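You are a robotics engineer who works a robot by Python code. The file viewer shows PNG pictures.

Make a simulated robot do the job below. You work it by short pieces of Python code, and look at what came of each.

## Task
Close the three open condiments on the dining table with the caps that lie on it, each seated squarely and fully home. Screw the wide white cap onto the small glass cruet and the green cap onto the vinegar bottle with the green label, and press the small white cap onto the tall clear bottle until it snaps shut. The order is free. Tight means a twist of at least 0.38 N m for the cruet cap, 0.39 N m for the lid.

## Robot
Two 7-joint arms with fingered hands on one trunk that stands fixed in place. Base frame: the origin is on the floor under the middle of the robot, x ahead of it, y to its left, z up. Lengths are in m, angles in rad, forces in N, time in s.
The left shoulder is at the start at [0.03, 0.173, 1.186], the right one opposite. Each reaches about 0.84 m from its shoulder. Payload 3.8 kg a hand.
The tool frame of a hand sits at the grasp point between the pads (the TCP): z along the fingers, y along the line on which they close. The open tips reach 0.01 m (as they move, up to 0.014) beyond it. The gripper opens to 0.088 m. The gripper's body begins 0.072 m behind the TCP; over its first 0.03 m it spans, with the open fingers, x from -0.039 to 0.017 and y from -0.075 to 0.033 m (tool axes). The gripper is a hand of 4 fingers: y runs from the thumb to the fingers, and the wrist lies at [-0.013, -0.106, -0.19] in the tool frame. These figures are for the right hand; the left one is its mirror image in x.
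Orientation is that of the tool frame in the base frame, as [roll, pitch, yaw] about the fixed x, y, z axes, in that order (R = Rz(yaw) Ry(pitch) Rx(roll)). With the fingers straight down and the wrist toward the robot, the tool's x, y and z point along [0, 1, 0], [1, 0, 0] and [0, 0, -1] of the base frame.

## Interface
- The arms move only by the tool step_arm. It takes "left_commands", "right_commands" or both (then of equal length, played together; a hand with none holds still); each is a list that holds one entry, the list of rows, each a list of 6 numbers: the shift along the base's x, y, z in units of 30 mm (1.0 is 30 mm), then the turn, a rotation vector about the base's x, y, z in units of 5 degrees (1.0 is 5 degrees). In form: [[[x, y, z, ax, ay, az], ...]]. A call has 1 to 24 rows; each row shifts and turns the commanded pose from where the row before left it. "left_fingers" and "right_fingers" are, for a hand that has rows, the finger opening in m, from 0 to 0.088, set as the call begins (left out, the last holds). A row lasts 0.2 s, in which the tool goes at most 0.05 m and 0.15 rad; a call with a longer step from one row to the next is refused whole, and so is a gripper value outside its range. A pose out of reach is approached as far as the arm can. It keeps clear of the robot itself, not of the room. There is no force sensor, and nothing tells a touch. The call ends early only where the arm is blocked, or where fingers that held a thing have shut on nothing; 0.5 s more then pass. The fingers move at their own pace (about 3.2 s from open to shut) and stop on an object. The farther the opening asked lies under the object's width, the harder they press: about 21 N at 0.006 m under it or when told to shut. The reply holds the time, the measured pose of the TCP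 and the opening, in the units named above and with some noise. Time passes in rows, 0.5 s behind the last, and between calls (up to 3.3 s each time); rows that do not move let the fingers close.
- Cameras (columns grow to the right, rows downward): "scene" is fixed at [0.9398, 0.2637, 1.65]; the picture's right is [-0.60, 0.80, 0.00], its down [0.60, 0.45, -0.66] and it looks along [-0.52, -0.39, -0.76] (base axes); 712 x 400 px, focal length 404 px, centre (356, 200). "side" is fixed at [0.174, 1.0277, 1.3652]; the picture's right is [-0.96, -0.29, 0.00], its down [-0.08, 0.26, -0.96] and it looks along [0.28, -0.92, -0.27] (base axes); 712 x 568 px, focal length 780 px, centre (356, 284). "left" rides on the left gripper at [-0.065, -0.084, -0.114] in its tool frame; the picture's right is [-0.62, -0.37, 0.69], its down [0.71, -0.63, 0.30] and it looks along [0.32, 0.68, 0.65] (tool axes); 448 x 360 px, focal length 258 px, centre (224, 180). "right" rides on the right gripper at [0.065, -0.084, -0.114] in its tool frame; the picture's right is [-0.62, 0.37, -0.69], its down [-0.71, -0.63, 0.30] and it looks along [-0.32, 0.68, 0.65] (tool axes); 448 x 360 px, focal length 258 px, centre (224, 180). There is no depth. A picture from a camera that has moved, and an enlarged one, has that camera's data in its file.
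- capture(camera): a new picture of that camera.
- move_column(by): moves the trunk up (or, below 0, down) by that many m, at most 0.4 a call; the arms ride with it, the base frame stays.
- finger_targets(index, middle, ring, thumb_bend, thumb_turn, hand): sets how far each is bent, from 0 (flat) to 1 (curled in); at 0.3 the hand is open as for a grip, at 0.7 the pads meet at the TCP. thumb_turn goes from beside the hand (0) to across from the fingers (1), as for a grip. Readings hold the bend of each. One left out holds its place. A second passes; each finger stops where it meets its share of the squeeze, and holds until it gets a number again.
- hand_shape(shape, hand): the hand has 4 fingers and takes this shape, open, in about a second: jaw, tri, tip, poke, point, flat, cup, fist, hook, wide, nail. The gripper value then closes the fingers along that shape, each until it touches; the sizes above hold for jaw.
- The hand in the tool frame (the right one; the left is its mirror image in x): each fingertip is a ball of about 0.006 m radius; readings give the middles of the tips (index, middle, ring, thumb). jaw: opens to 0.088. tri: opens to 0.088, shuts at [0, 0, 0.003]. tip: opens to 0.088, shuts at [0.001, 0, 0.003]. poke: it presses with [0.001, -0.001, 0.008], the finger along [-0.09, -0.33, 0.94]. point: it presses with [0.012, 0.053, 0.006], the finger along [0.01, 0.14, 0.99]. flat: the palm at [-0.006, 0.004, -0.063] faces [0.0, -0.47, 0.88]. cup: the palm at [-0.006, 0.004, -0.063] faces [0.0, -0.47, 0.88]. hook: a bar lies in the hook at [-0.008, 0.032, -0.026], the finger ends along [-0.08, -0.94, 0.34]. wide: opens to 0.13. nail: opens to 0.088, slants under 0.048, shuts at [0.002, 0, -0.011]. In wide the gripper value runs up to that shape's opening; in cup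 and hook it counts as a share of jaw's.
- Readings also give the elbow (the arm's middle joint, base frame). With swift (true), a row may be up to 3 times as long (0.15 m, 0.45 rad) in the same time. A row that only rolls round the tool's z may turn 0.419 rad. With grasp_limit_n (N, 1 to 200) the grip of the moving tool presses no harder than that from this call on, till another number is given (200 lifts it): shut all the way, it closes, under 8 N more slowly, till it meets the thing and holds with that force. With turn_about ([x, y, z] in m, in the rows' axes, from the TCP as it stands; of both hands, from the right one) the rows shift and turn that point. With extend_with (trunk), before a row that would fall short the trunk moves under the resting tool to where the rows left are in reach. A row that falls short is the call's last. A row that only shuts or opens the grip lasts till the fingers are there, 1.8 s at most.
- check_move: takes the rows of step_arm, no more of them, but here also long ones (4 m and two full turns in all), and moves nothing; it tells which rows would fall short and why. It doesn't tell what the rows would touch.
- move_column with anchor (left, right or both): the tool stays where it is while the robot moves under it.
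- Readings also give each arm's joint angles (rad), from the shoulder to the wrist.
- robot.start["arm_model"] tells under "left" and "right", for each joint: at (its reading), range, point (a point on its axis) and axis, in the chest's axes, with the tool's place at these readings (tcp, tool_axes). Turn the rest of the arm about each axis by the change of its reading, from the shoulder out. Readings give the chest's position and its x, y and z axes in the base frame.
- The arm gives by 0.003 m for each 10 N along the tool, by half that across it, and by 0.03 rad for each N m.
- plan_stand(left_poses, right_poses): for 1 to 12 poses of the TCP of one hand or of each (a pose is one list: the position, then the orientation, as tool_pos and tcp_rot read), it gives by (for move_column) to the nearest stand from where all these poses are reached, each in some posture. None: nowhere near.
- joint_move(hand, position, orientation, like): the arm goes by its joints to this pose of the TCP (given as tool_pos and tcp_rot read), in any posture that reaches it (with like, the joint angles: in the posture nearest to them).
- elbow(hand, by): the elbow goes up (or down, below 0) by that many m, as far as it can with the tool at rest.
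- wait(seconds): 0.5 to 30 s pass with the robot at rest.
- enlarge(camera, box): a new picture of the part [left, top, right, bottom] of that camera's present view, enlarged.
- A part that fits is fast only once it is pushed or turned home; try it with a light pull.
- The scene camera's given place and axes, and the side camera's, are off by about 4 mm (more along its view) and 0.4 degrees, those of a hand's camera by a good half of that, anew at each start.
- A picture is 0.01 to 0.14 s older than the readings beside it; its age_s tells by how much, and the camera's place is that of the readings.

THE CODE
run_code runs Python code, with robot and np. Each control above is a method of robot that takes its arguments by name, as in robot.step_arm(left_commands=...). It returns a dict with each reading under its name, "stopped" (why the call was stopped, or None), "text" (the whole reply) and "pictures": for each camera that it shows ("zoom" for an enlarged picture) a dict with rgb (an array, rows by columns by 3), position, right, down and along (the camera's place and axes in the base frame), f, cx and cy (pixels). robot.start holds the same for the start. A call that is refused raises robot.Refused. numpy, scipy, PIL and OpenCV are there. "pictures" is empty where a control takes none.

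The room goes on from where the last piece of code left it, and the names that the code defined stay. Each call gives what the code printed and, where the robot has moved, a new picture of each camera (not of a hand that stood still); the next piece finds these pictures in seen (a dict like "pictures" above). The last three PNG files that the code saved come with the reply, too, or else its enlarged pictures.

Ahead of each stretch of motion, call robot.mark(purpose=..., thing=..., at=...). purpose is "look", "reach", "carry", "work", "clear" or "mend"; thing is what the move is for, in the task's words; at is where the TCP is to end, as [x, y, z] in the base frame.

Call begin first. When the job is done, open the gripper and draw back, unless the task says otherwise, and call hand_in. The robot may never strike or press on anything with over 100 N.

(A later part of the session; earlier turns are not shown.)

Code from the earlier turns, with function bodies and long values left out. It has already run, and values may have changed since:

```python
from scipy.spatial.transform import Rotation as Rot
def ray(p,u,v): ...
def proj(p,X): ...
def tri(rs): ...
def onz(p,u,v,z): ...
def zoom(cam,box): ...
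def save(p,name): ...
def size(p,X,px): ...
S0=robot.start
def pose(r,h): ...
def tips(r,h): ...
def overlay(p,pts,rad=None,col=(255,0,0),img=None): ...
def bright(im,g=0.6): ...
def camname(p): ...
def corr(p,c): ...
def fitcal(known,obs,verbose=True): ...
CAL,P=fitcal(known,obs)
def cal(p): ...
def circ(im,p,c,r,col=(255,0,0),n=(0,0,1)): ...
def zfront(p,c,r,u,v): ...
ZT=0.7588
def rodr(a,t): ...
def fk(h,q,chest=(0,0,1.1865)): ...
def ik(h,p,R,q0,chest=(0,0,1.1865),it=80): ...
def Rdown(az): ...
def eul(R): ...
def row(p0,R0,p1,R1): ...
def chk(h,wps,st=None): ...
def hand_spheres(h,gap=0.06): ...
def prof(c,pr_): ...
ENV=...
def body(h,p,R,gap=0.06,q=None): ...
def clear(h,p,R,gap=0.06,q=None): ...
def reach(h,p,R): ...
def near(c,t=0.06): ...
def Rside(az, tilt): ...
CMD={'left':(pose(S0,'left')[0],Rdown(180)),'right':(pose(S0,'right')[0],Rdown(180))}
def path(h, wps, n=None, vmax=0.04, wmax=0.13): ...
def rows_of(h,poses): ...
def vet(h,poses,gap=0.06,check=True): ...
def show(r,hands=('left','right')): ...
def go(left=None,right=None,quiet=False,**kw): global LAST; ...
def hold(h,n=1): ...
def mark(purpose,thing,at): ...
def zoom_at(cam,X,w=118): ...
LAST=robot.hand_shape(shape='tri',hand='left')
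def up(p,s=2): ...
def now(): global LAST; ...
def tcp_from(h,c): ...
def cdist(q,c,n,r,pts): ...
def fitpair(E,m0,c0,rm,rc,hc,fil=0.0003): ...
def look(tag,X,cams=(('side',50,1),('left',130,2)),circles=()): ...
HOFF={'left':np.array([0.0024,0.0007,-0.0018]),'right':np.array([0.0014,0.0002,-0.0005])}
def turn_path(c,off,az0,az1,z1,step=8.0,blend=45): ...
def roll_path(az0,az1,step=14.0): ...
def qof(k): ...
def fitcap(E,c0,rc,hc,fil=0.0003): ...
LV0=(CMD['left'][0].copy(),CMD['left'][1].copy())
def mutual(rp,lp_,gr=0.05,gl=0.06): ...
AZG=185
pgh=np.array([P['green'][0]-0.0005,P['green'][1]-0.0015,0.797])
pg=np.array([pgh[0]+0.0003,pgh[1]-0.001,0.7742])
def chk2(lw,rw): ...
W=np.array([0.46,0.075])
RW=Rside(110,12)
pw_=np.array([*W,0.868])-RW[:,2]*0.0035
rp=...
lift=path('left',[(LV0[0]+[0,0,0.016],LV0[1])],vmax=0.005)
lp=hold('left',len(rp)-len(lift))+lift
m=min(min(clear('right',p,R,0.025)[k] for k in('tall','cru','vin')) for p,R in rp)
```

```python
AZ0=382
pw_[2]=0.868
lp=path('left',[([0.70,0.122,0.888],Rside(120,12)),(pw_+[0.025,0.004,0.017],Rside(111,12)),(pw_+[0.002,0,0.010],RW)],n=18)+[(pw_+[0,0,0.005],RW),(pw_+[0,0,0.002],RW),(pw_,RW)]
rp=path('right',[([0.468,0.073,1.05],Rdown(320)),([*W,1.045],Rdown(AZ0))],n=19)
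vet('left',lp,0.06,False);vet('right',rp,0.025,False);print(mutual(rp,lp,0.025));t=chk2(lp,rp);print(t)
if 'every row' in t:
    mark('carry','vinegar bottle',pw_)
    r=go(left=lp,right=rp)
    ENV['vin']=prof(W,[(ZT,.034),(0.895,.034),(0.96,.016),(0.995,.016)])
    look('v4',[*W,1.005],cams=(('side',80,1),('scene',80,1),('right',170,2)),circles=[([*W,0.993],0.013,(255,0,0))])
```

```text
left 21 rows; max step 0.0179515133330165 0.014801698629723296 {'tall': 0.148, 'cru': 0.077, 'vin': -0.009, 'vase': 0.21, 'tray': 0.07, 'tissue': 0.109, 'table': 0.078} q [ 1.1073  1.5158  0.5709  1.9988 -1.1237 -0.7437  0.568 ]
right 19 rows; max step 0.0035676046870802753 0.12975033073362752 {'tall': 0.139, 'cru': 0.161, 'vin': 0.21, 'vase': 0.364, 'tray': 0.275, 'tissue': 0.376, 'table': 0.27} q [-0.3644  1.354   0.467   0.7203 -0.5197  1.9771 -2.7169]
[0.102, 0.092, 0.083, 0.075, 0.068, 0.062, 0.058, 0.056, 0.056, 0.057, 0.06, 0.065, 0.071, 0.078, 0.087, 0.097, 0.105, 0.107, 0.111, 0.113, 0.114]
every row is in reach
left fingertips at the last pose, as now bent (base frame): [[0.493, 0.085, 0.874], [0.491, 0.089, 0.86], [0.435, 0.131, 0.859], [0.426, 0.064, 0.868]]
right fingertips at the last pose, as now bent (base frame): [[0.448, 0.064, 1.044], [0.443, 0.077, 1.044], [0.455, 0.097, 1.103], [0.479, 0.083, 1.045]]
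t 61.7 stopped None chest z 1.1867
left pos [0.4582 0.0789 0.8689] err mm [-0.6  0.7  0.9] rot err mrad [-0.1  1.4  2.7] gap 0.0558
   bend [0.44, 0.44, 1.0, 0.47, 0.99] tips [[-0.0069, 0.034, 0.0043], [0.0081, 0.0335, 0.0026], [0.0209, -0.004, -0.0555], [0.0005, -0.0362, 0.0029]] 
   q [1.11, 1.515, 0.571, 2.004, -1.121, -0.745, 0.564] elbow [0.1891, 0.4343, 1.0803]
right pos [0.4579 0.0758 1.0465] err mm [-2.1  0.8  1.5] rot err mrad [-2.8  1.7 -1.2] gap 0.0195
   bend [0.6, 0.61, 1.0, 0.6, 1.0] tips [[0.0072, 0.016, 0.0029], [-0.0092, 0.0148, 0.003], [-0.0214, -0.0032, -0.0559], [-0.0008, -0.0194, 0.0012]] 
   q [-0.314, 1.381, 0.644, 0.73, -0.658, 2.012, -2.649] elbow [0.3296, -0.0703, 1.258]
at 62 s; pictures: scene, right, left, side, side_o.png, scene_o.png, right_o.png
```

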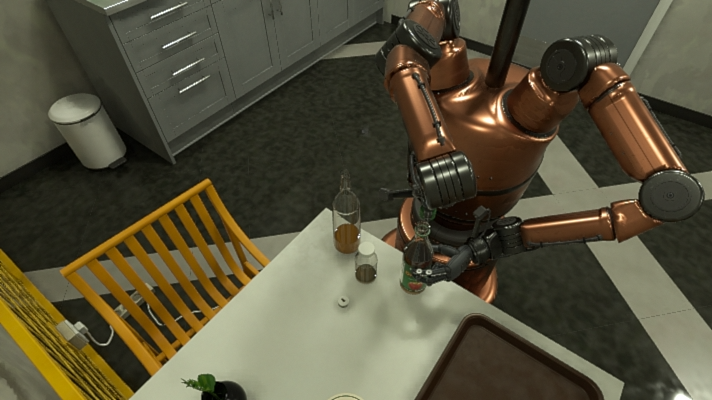

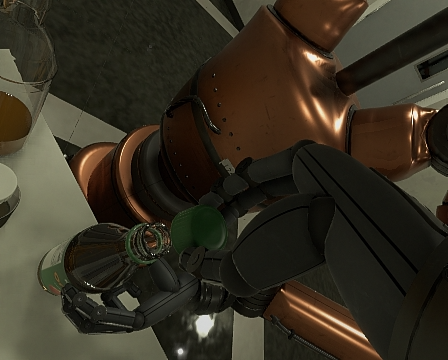

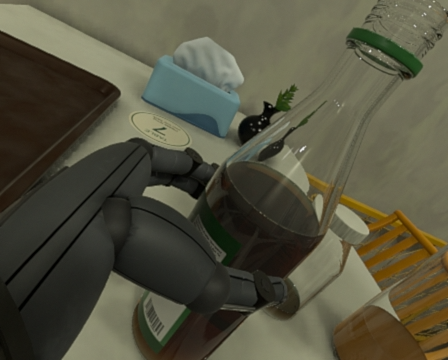

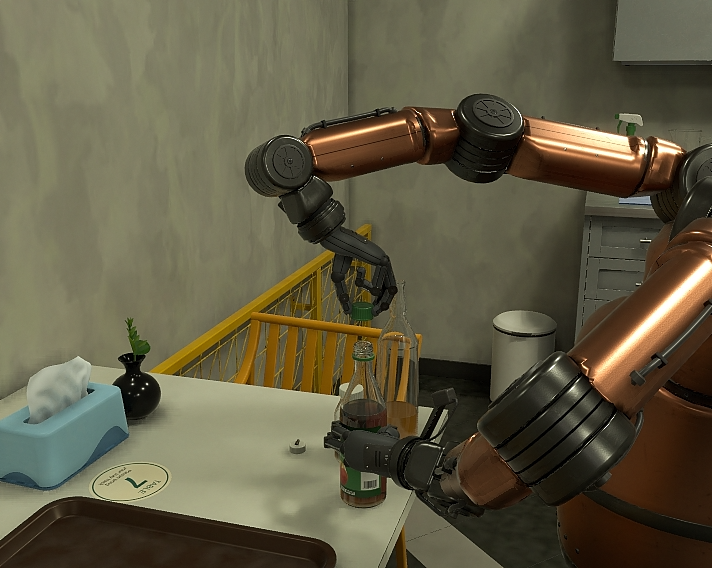

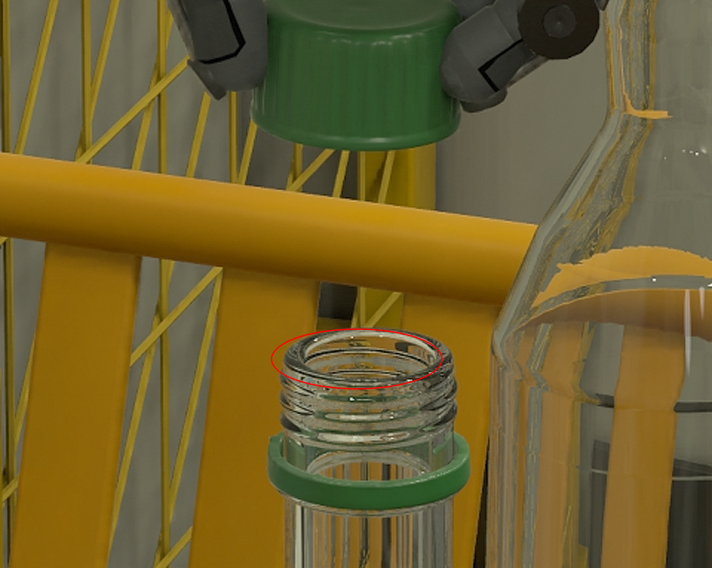

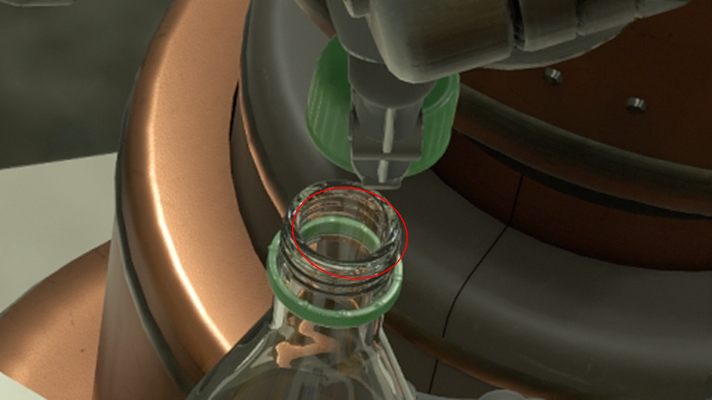

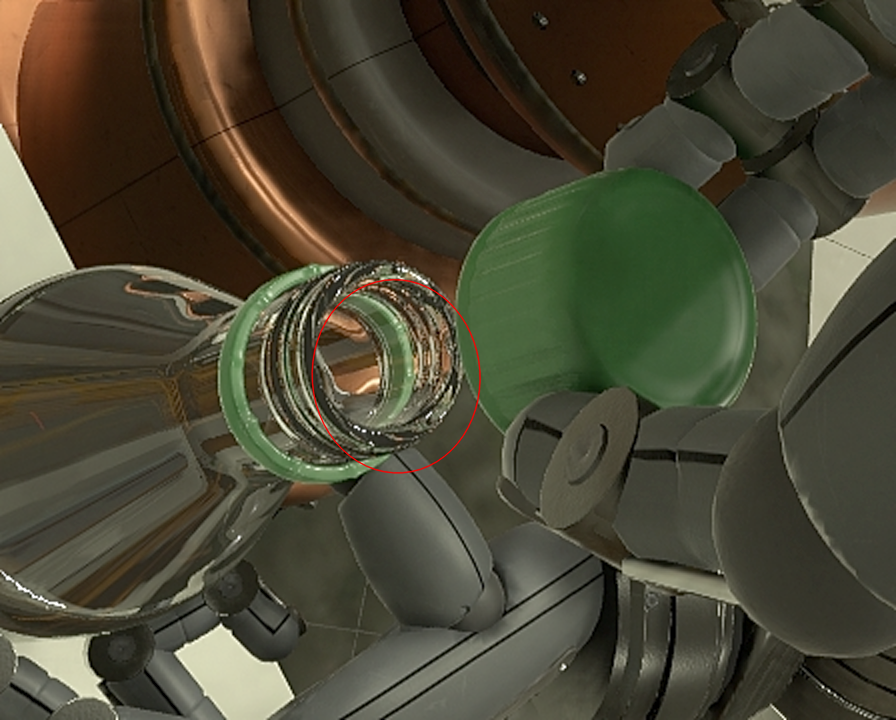

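```python
E={'v4_side':{'m':[(284,361),(454,361),(369,329),(310,338),(430,338)],'b':[(355,151),(251,114),(460,118),(280,139),(430,141)]},
'v4_scene':{'m':[(335,181),(300,192),(286,218),(375,191),(397,218)],'b':[(305,122),(318,148),(350,172),(425,170),(446,150)]},
'v4_right':{'m':[(380,261),(430,280),(458,330),(460,380),(440,425),(400,448)],'b':[(457,300),(466,365),(502,430),(470,245)],'t':[(640,168),(715,207),(750,275),(756,330),(735,400)]}}
F2=fitpair(E,np.array([0.458,0.073,0.992]),np.array([0.46,0.076,1.03]),0.0128,0.0157,0.0175,fil=0.001)
Mv=F2[0].copy()
look('v5',[*Mv[:2],0.87],cams=(('side',260,1),('scene',170,1)),circles=[(Mv,0.013,(255,0,0)),([*Mv[:2],0.889],0.033,(0,0,255)),([*Mv[:2],ZT+0.005],0.033,(0,0,255))])
```

```text
cost 13.9 n 48 
mouth [0.4587 0.0728 0.9922] tilt [0.0013 0.0099] [0.0131 0.0201] 
cap bottom [0.4596 0.076  1.0326] tilt [-0.0395  0.0244] [0.0137 0.0198] 
sizes [0.013  0.0158 0.0176] cam offs [-0.0012  0.0012  0.0007] 
cap-mouth mm [ 0.8342  3.1996 40.4569]
at 62 s; pictures: side_o.png, scene_o.png
```

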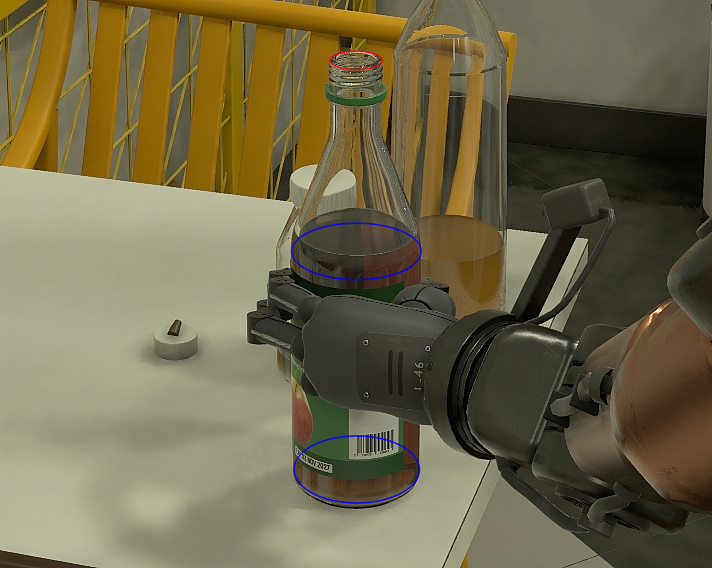

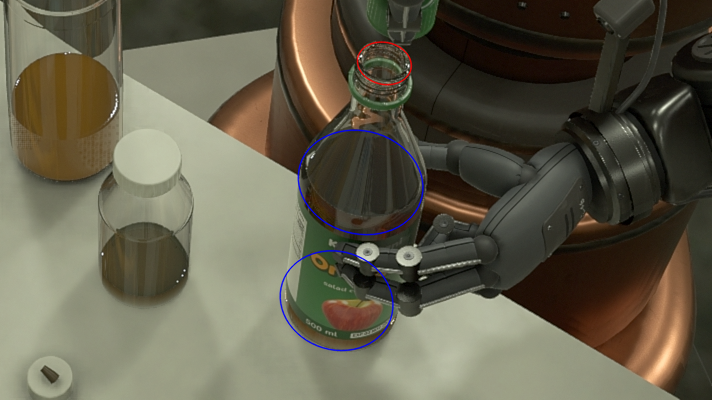

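```python
Rc=Rot.from_rotvec([0.008,0.025,0]).as_matrix();Rt=Rdown(AZ0).T@Rc@Rdown(AZ0)
def Rg(az): return Rdown(az)@Rt
pc=CMD['right'][0]+[-0.0005,-0.0028,-0.0345]
mark('carry','green cap',pc-[0,0,0.016])
r=go(right=path('right',[(pc,Rg(AZ0))],vmax=0.012),left=[(CMD['left'][0]-[0,0,0.001],RW)])
look('v6',Mv+[0,0,0.006],cams=(('side',60,1),('scene',60,1),('right',130,2)),circles=[])
```

```text
t 63.2 stopped None chest z 1.1867
left pos [0.4582 0.0789 0.8684] err mm [-0.6  0.7  1.4] rot err mrad [-0.1  1.4  2.7] gap 0.0558
   bend [0.44, 0.44, 1.0, 0.47, 0.99] tips [[-0.0069, 0.034, 0.0043], [0.0081, 0.0335, 0.0026], [0.0209, -0.004, -0.0555], [-0.0003, -0.0358, 0.003]] 
   q [1.108, 1.517, 0.569, 2.002, -1.121, -0.747, 0.562] elbow [0.1918, 0.4323, 1.0768]
right pos [0.459  0.0744 1.0131] err mm [-0.5  2.2  2.6] rot err mrad [ 3.2  0.7 -1. ] gap 0.0195
   bend [0.6, 0.61, 1.0, 0.6, 1.0] tips [[0.0072, 0.016, 0.0029], [-0.0092, 0.0148, 0.003], [-0.0214, -0.0032, -0.0559], [-0.0008, -0.0194, 0.0012]] 
   q [-0.288, 1.433, 0.634, 0.728, -0.663, 1.97, -2.677] elbow [0.3329, -0.0787, 1.2419]
at 63 s; pictures: scene, right, side, side_o.png, scene_o.png, right_o.png
```

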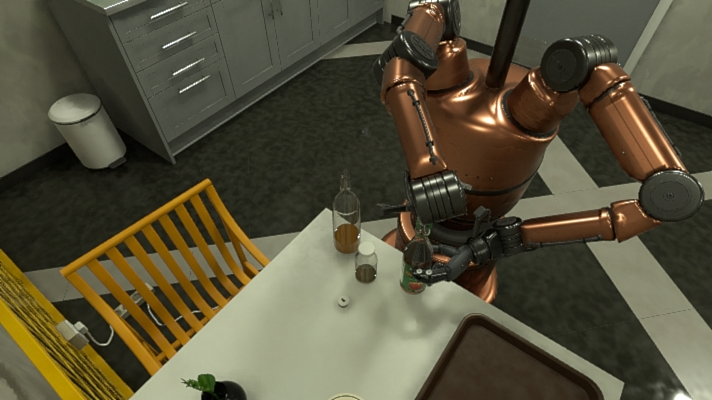

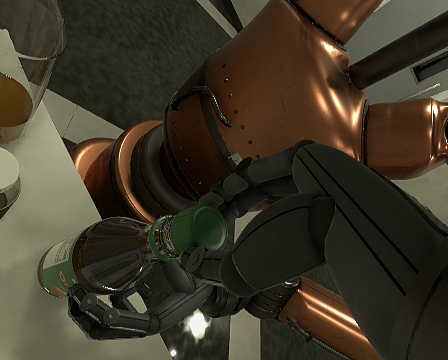

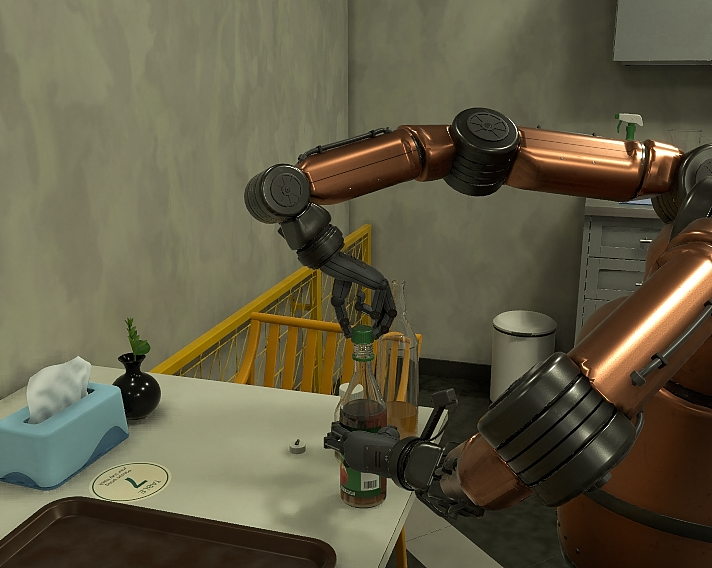

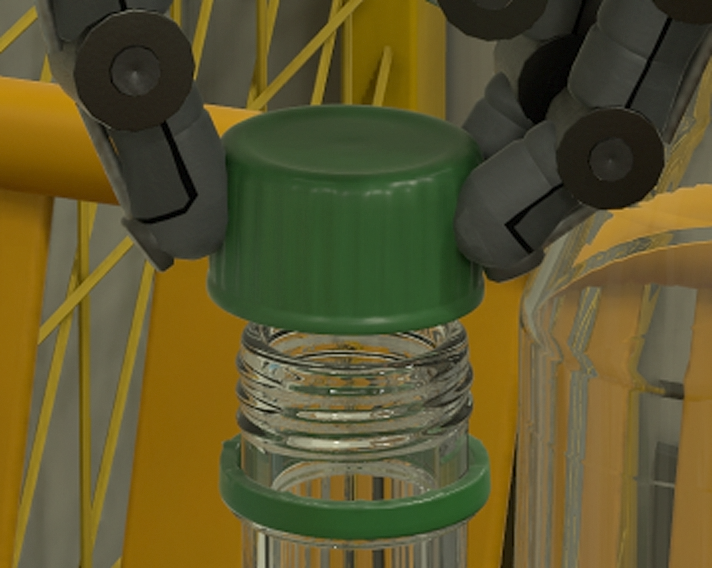

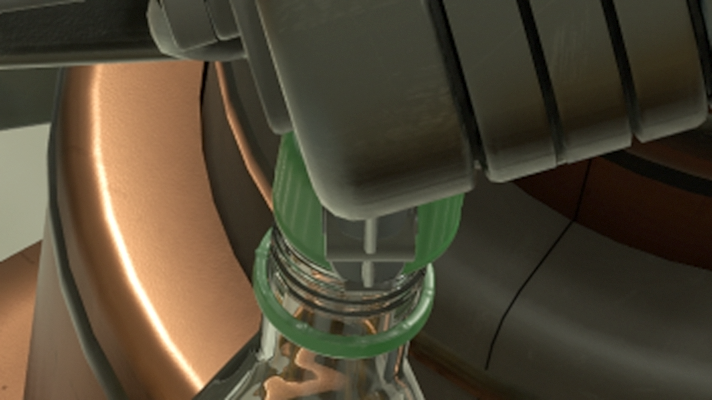

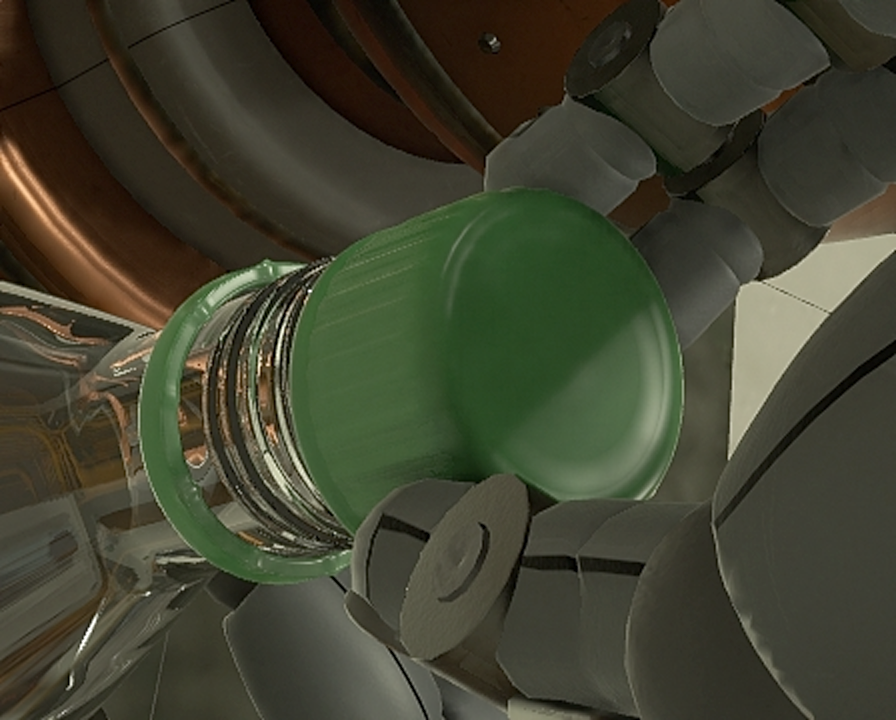

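```python
E={'v6_side':{'m':[(221,495),(490,497),(355,541),(270,530),(440,531)],'b':[(208,285),(484,291),(346,335),(260,324),(430,326)],'t':[(352,104),(270,112),(430,116)]},
'v6_scene':{'m':[(254,285),(275,327),(320,354),(360,359),(405,343),(432,310)],'b':[(273,215),(290,247),(322,268),(430,265),(452,240)]},
'v6_right':{'m':[(140,420),(150,360),(160,505),(210,565),(280,583)],'b':[(292,380),(303,310),(310,475),(350,536)],'t':[(530,187),(620,227),(672,315),(684,390),(660,485)]}}
F3=fitpair(E,Mv-[0,0,0.019],Mv+[0,0,0.006],0.0155,0.0158,0.0175,fil=0.001)
```

```text
cost 7.7 n 51 
mouth [0.4584 0.0734 0.9735] tilt [-0.0104  0.0182] [0.0167 0.0159] 
cap bottom [0.4594 0.0746 0.9986] tilt [-0.0089  0.0036] [0.0126 0.0152] 
sizes [0.0155 0.0159 0.0177] cam offs [-0.0024 -0.0001  0.0003] 
cap-mouth mm [ 0.9324  1.1578 25.1143]
at 63 s; pictures: none, as the robot has not moved
```

```python
p1=CMD['right'][0]+[-0.0009,-0.0015,-0.003];p2=p1+[0,0,-0.0155]
r=go(right=path('right',[(p1,Rg(AZ0)),(p2,Rg(AZ0))],vmax=0.0035));show(LAST,['left'])
cbv=F3[2]+[-0.0009,-0.0015,-0.0185]
HOFF['right']=np.array([-0.0024,-0.0001,0.0003])
look('v7',Mv+[0,0,-0.004],cams=(('side',60,1),('left',130,2),('right',130,2)),circles=[(cbv,0.0159,(255,0,0))])
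```

```text
t 65.0 stopped None chest z 1.1867
right pos [0.4587 0.0717 0.9954] err mm [0.1 1.  3.4] rot err mrad [ 3.2  0.7 -1. ] gap 0.0198
   bend [0.6, 0.62, 1.0, 0.6, 1.0] tips [[0.0072, 0.016, 0.0029], [-0.0092, 0.0148, 0.003], [-0.0214, -0.0032, -0.0559], [-0.0008, -0.0194, 0.0012]] 
   q [-0.272, 1.45, 0.625, 0.75, -0.67, 1.934, -2.679] elbow [0.3369, -0.0752, 1.2329]
t 65.0 stopped None chest z 1.1867
left pos [0.458  0.0788 0.8685] err mm [-0.8  0.6  1.5] rot err mrad [ 0.4 -0.2  1.7] gap 0.0558
   bend [0.44, 0.44, 1.0, 0.47, 0.99] tips [[-0.0069, 0.034, 0.0043], [0.0081, 0.0335, 0.0026], [0.0209, -0.004, -0.0555], [-0.0003, -0.0358, 0.003]] 
   q [1.108, 1.517, 0.569, 2.002, -1.122, -0.747, 0.562] elbow [0.1918, 0.4323, 1.0768]
at 65 s; pictures: scene, right, side, side_o.png, left_o.png, right_o.png
```

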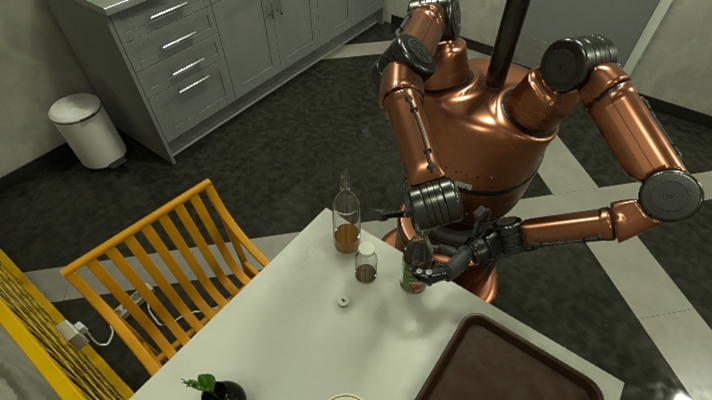

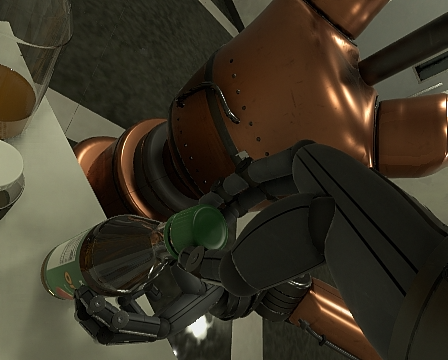

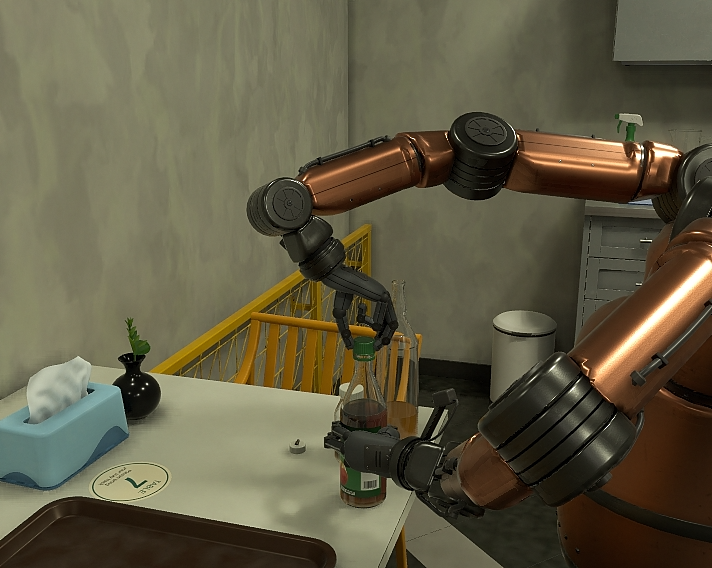

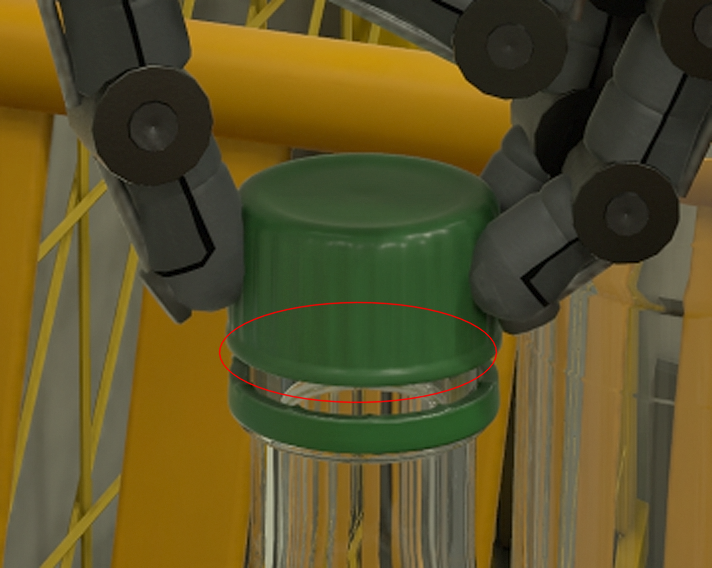

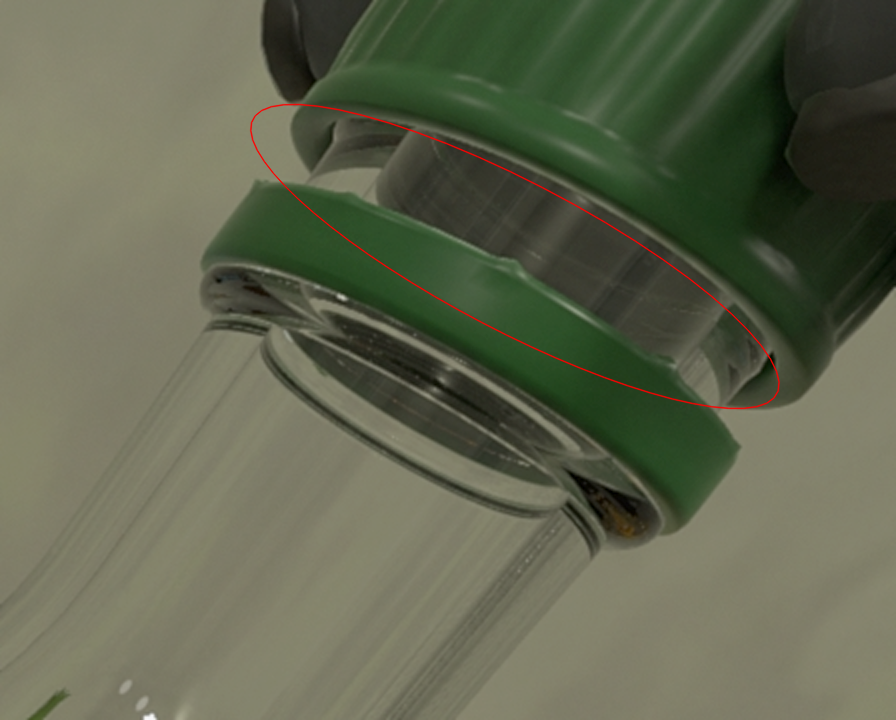

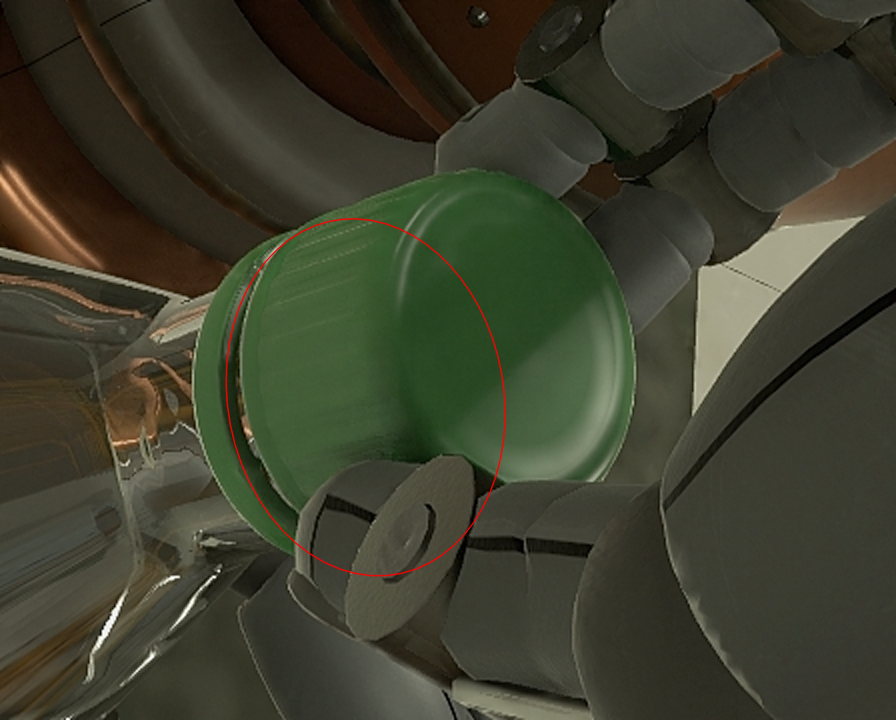

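```python
def turn_path2(c,off,az0,az1,z1,step=8.0,blend=45,pre=0.0):
    n=int(np.ceil(abs(az1-az0)/step+1.2));k=np.arange(n)+0.5;v=np.minimum(1,np.minimum(k/1.1,(n-k)/1.1));u=np.cumsum(v)/v.sum()
    p0=CMD['right'][0]-[0,0,pre];f=lambda a:np.r_[c[:2],0]-Rdown(a)@np.r_[off,0]
    e0=np.r_[(p0-f(az0))[:2],0];out=[(p0,Rg(az0))] if pre else []
    for s in u:
        a=az0+(az1-az0)*s;p=f(a)+e0*max(0,1-abs(a-az0)/blend);p[2]=p0[2]+(z1-p0[2])*s;out.append((p,Rg(a)))
    return out
CC=np.array([0.4593,0.0715]);OFF=np.array([-0.0005,-0.0013])
tp=turn_path2(CC,OFF,382,210,0.9905,pre=0.0015);print(len(tp))
mark('work','green cap',tp[-1][0])
r=go(right=tp);show(LAST,['left'])
look('v8',Mv+[0,0,-0.004],cams=(('side',60,1),('left',130,2)),circles=[])
```

```text
24
t 70.2 stopped None chest z 1.1867
right pos [0.4604 0.0733 0.9938] err mm [0.2 0.7 3.3] rot err mrad [ 2.  -3.9 -3.2] gap 0.0195
   bend [0.61, 0.61, 1.0, 0.57, 1.0] tips [[0.0072, 0.016, 0.0029], [-0.0066, 0.0145, 0.0038], [-0.0214, -0.0032, -0.0559], [0.0, -0.0197, 0.002]] 
   q [-0.696, 0.805, -0.276, 2.042, 0.419, -0.209, -0.511] elbow [0.2339, -0.0934, 1.4261]
t 70.2 stopped None chest z 1.1867
left pos [0.4584 0.0781 0.8688] err mm [-0.4 -0.1  1.8] rot err mrad [ 0.4 -0.2  1.7] gap 0.0551
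   bend [0.44, 0.44, 1.0, 0.48, 0.99] tips [[-0.0069, 0.034, 0.0043], [0.0081, 0.0335, 0.0026], [0.0209, -0.004, -0.0555], [0.0006, -0.0358, 0.0022]] 
   q [1.11, 1.518, 0.569, 2.0, -1.126, -0.747, 0.565] elbow [0.1918, 0.4323, 1.0768]
at 70 s; pictures: scene, right, side, side_o.png, left_o.png
```

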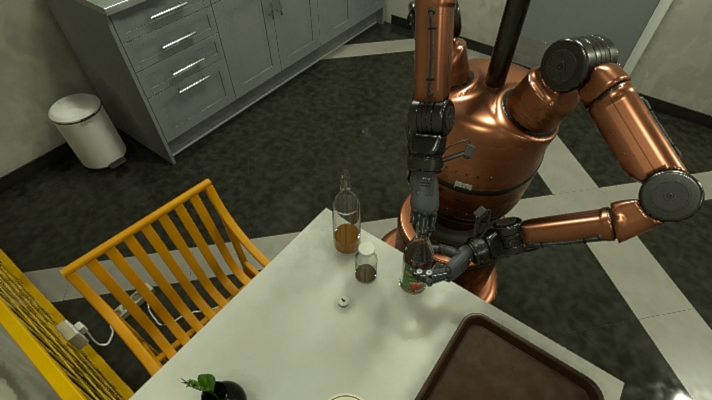

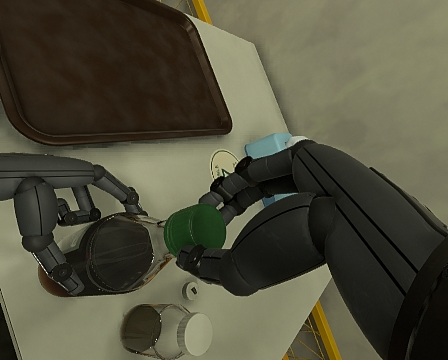

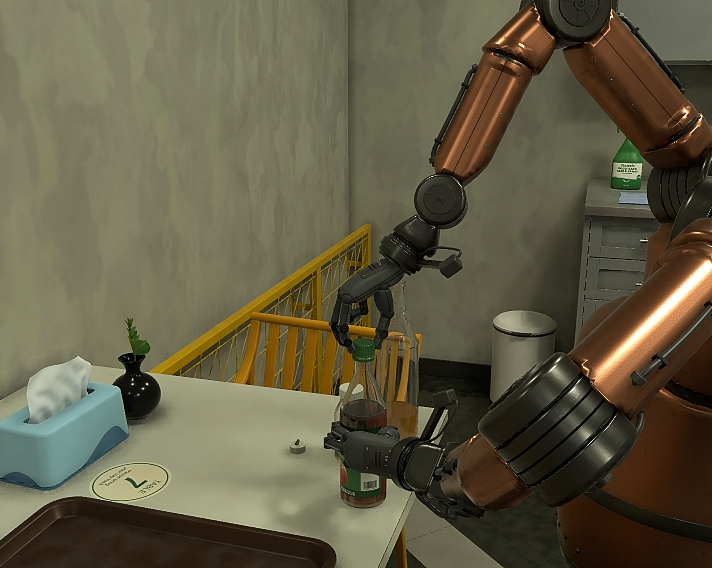

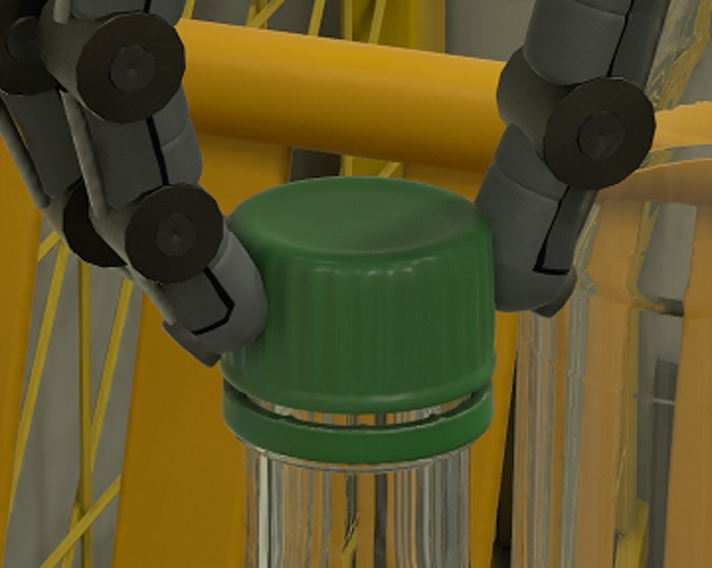

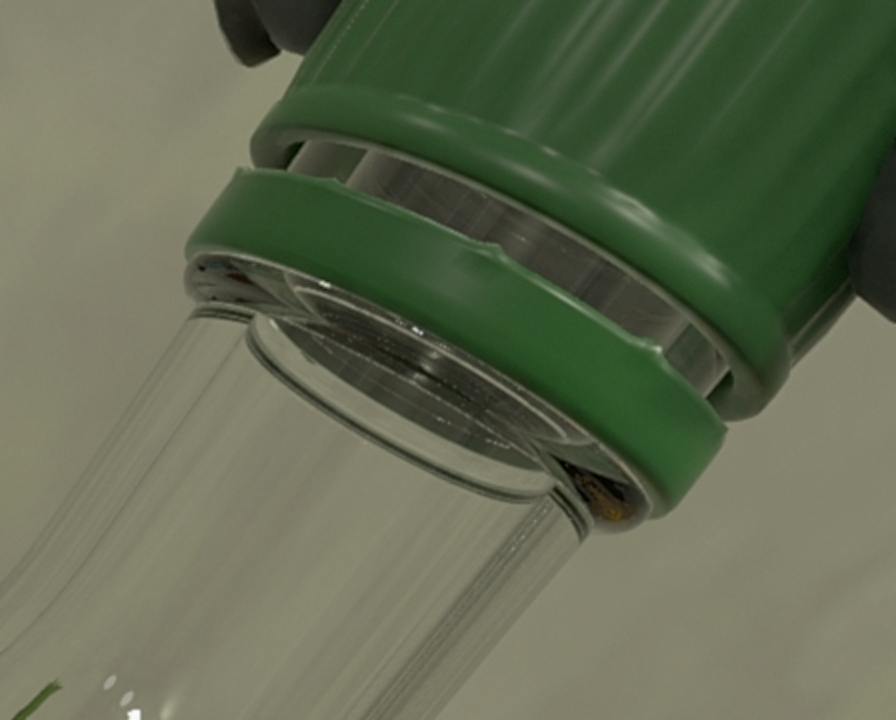

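```python
tp=turn_path2(CC,OFF,210,102,0.9903,step=7)
print(robot.check_move(right_commands=[rows_of('right',tp)])['text'])
mark('work','green cap',tp[-1][0])
r=go(right=tp);show(LAST,['left'])
look('v9',Mv+[0,0,-0.004],cams=(('side',60,1),('left',130,2),('right',130,2)),circles=[])
```

```text
every row is in reach
right fingertips at the last pose, as now bent (base frame): [[0.47, 0.057, 0.99], [0.456, 0.055, 0.989], [0.44, 0.071, 1.049], [0.456, 0.091, 0.99]]
t 74.7 stopped None chest z 1.1866
right pos [0.4593 0.0708 0.993 ] err mm [-0.8  0.5  2.7] rot err mrad [-7.3 -1.4 11.9] gap 0.0195
   bend [0.62, 0.61, 1.0, 0.6, 1.0] tips [[0.0091, 0.0155, 0.0034], [-0.0082, 0.0153, 0.004], [-0.0214, -0.0032, -0.0559], [-0.007, -0.0194, 0.0011]] 
   q [-1.309, 1.6, -1.204, 1.351, 0.428, 1.234, 1.691] elbow [0.1431, 0.1163, 1.2675]
t 74.7 stopped None chest z 1.1866
left pos [0.4575 0.0775 0.8693] err mm [-1.3 -0.7  2.3] rot err mrad [-1.8  0.1 -6.4] gap 0.0539
   bend [0.44, 0.44, 1.0, 0.5, 0.99] tips [[-0.0069, 0.034, 0.0043], [0.0089, 0.0339, 0.0023], [0.0209, -0.004, -0.0555], [0.0008, -0.0361, 0.0016]] 
   q [1.108, 1.515, 0.571, 2.0, -1.134, -0.738, 0.574] elbow [0.1895, 0.4337, 1.0819]
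at 75 s; pictures: scene, right, side, side_o.png, left_o.png, right_o.png
```

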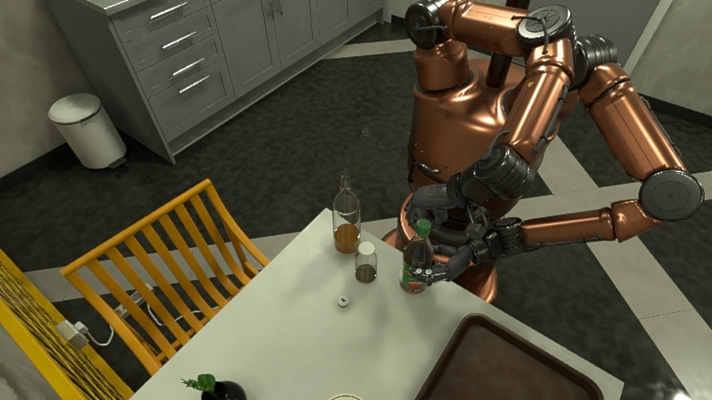

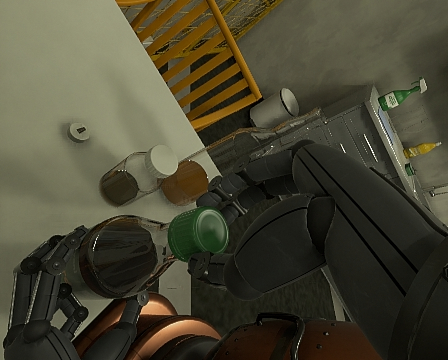

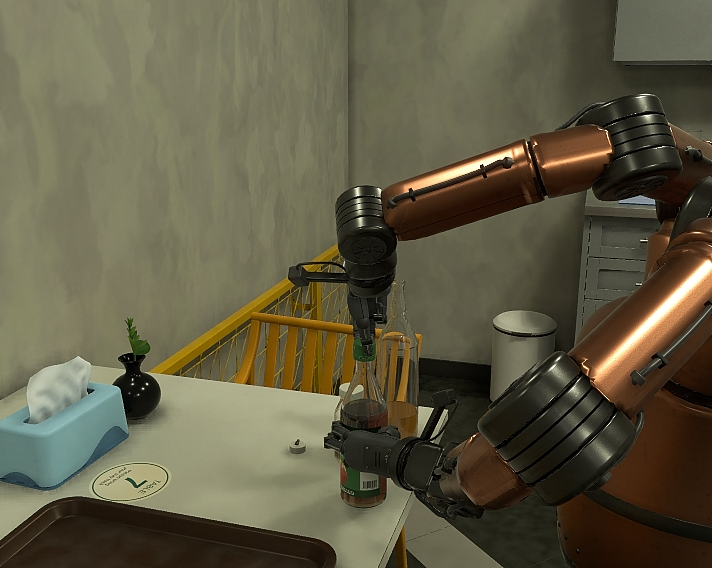

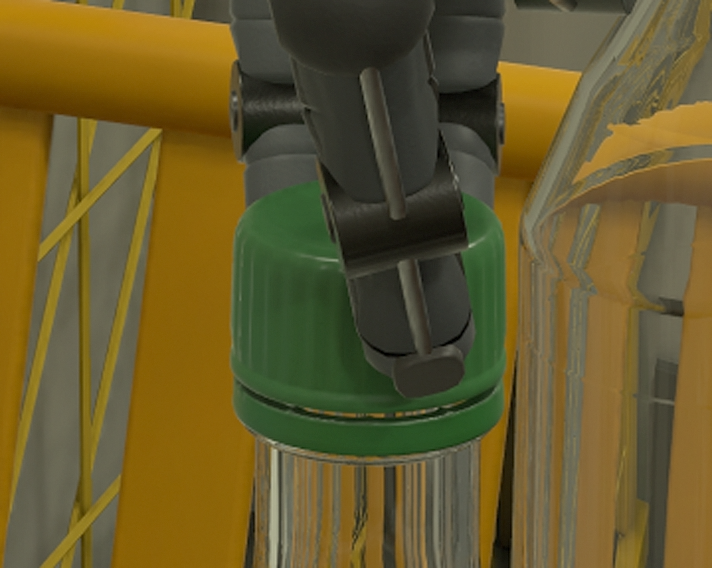

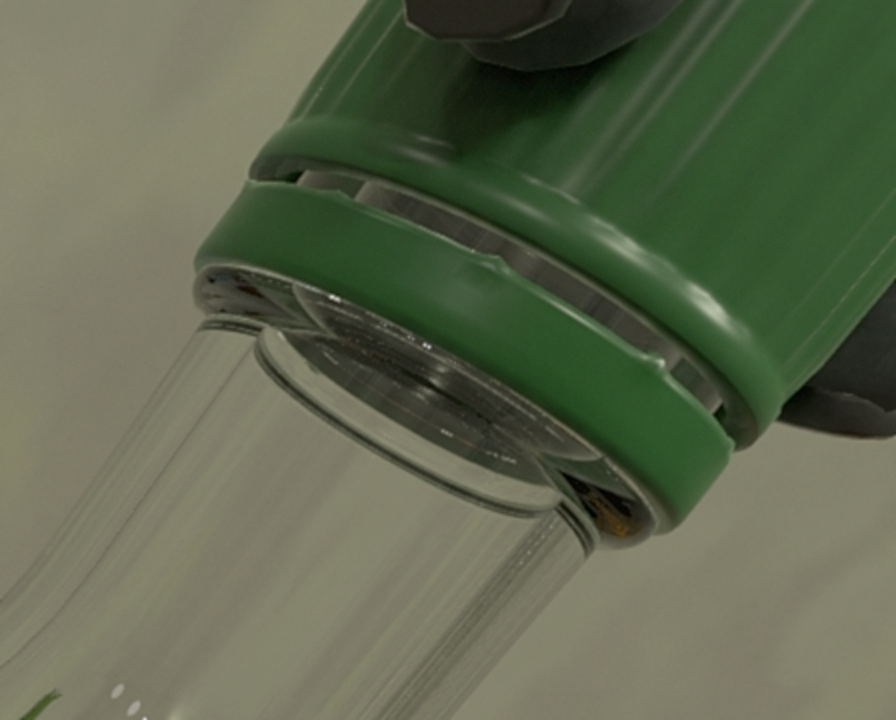

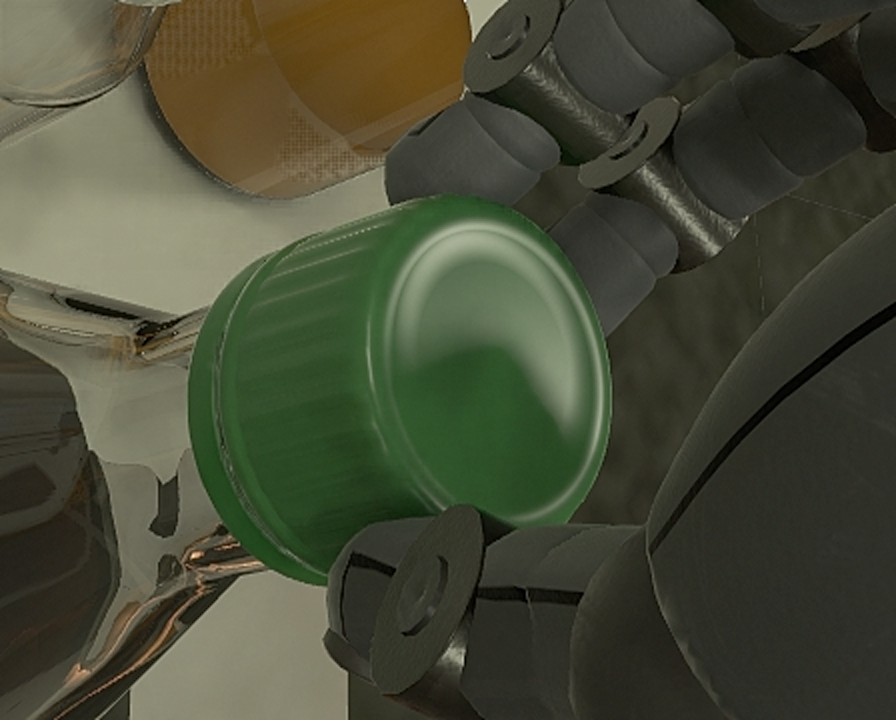

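```python
tp=turn_path2(CC,OFF,102,82,0.9910,step=5)
r=go(right=tp);show(LAST,['left'])
look('v10',Mv+[0,0,-0.004],cams=(('side',60,1),('left',130,2),('right',130,2)),circles=[])
```

```text
t 76.4 stopped None chest z 1.1866
right pos [0.4606 0.0714 0.9916] err mm [1.  1.3 0.6] rot err mrad [ 0.3 -1.8  8.8] gap 0.0185
   bend [0.62, 0.61, 1.0, 0.6, 1.0] tips [[0.007, 0.0152, 0.0029], [-0.0088, 0.0156, 0.004], [-0.0214, -0.0032, -0.0559], [-0.0082, -0.0191, 0.001]] 
   q [-1.18, 1.632, -1.227, 1.14, 0.483, 1.518, 1.972] elbow [0.1836, 0.1028, 1.2512]
t 76.4 stopped None chest z 1.1866
left pos [0.4578 0.078  0.8692] err mm [-1.  -0.2  2.2] rot err mrad [ -1.    0.9 -15.3] gap 0.0526
   bend [0.44, 0.44, 1.0, 0.51, 1.0] tips [[-0.0069, 0.034, 0.0043], [0.0091, 0.0348, 0.0039], [0.0209, -0.004, -0.0555], [0.0008, -0.0361, 0.0016]] 
   q [1.108, 1.511, 0.571, 1.997, -1.143, -0.73, 0.586] elbow [0.1924, 0.4347, 1.0781]
at 76 s; pictures: scene, right, side, side_o.png, left_o.png, right_o.png
```

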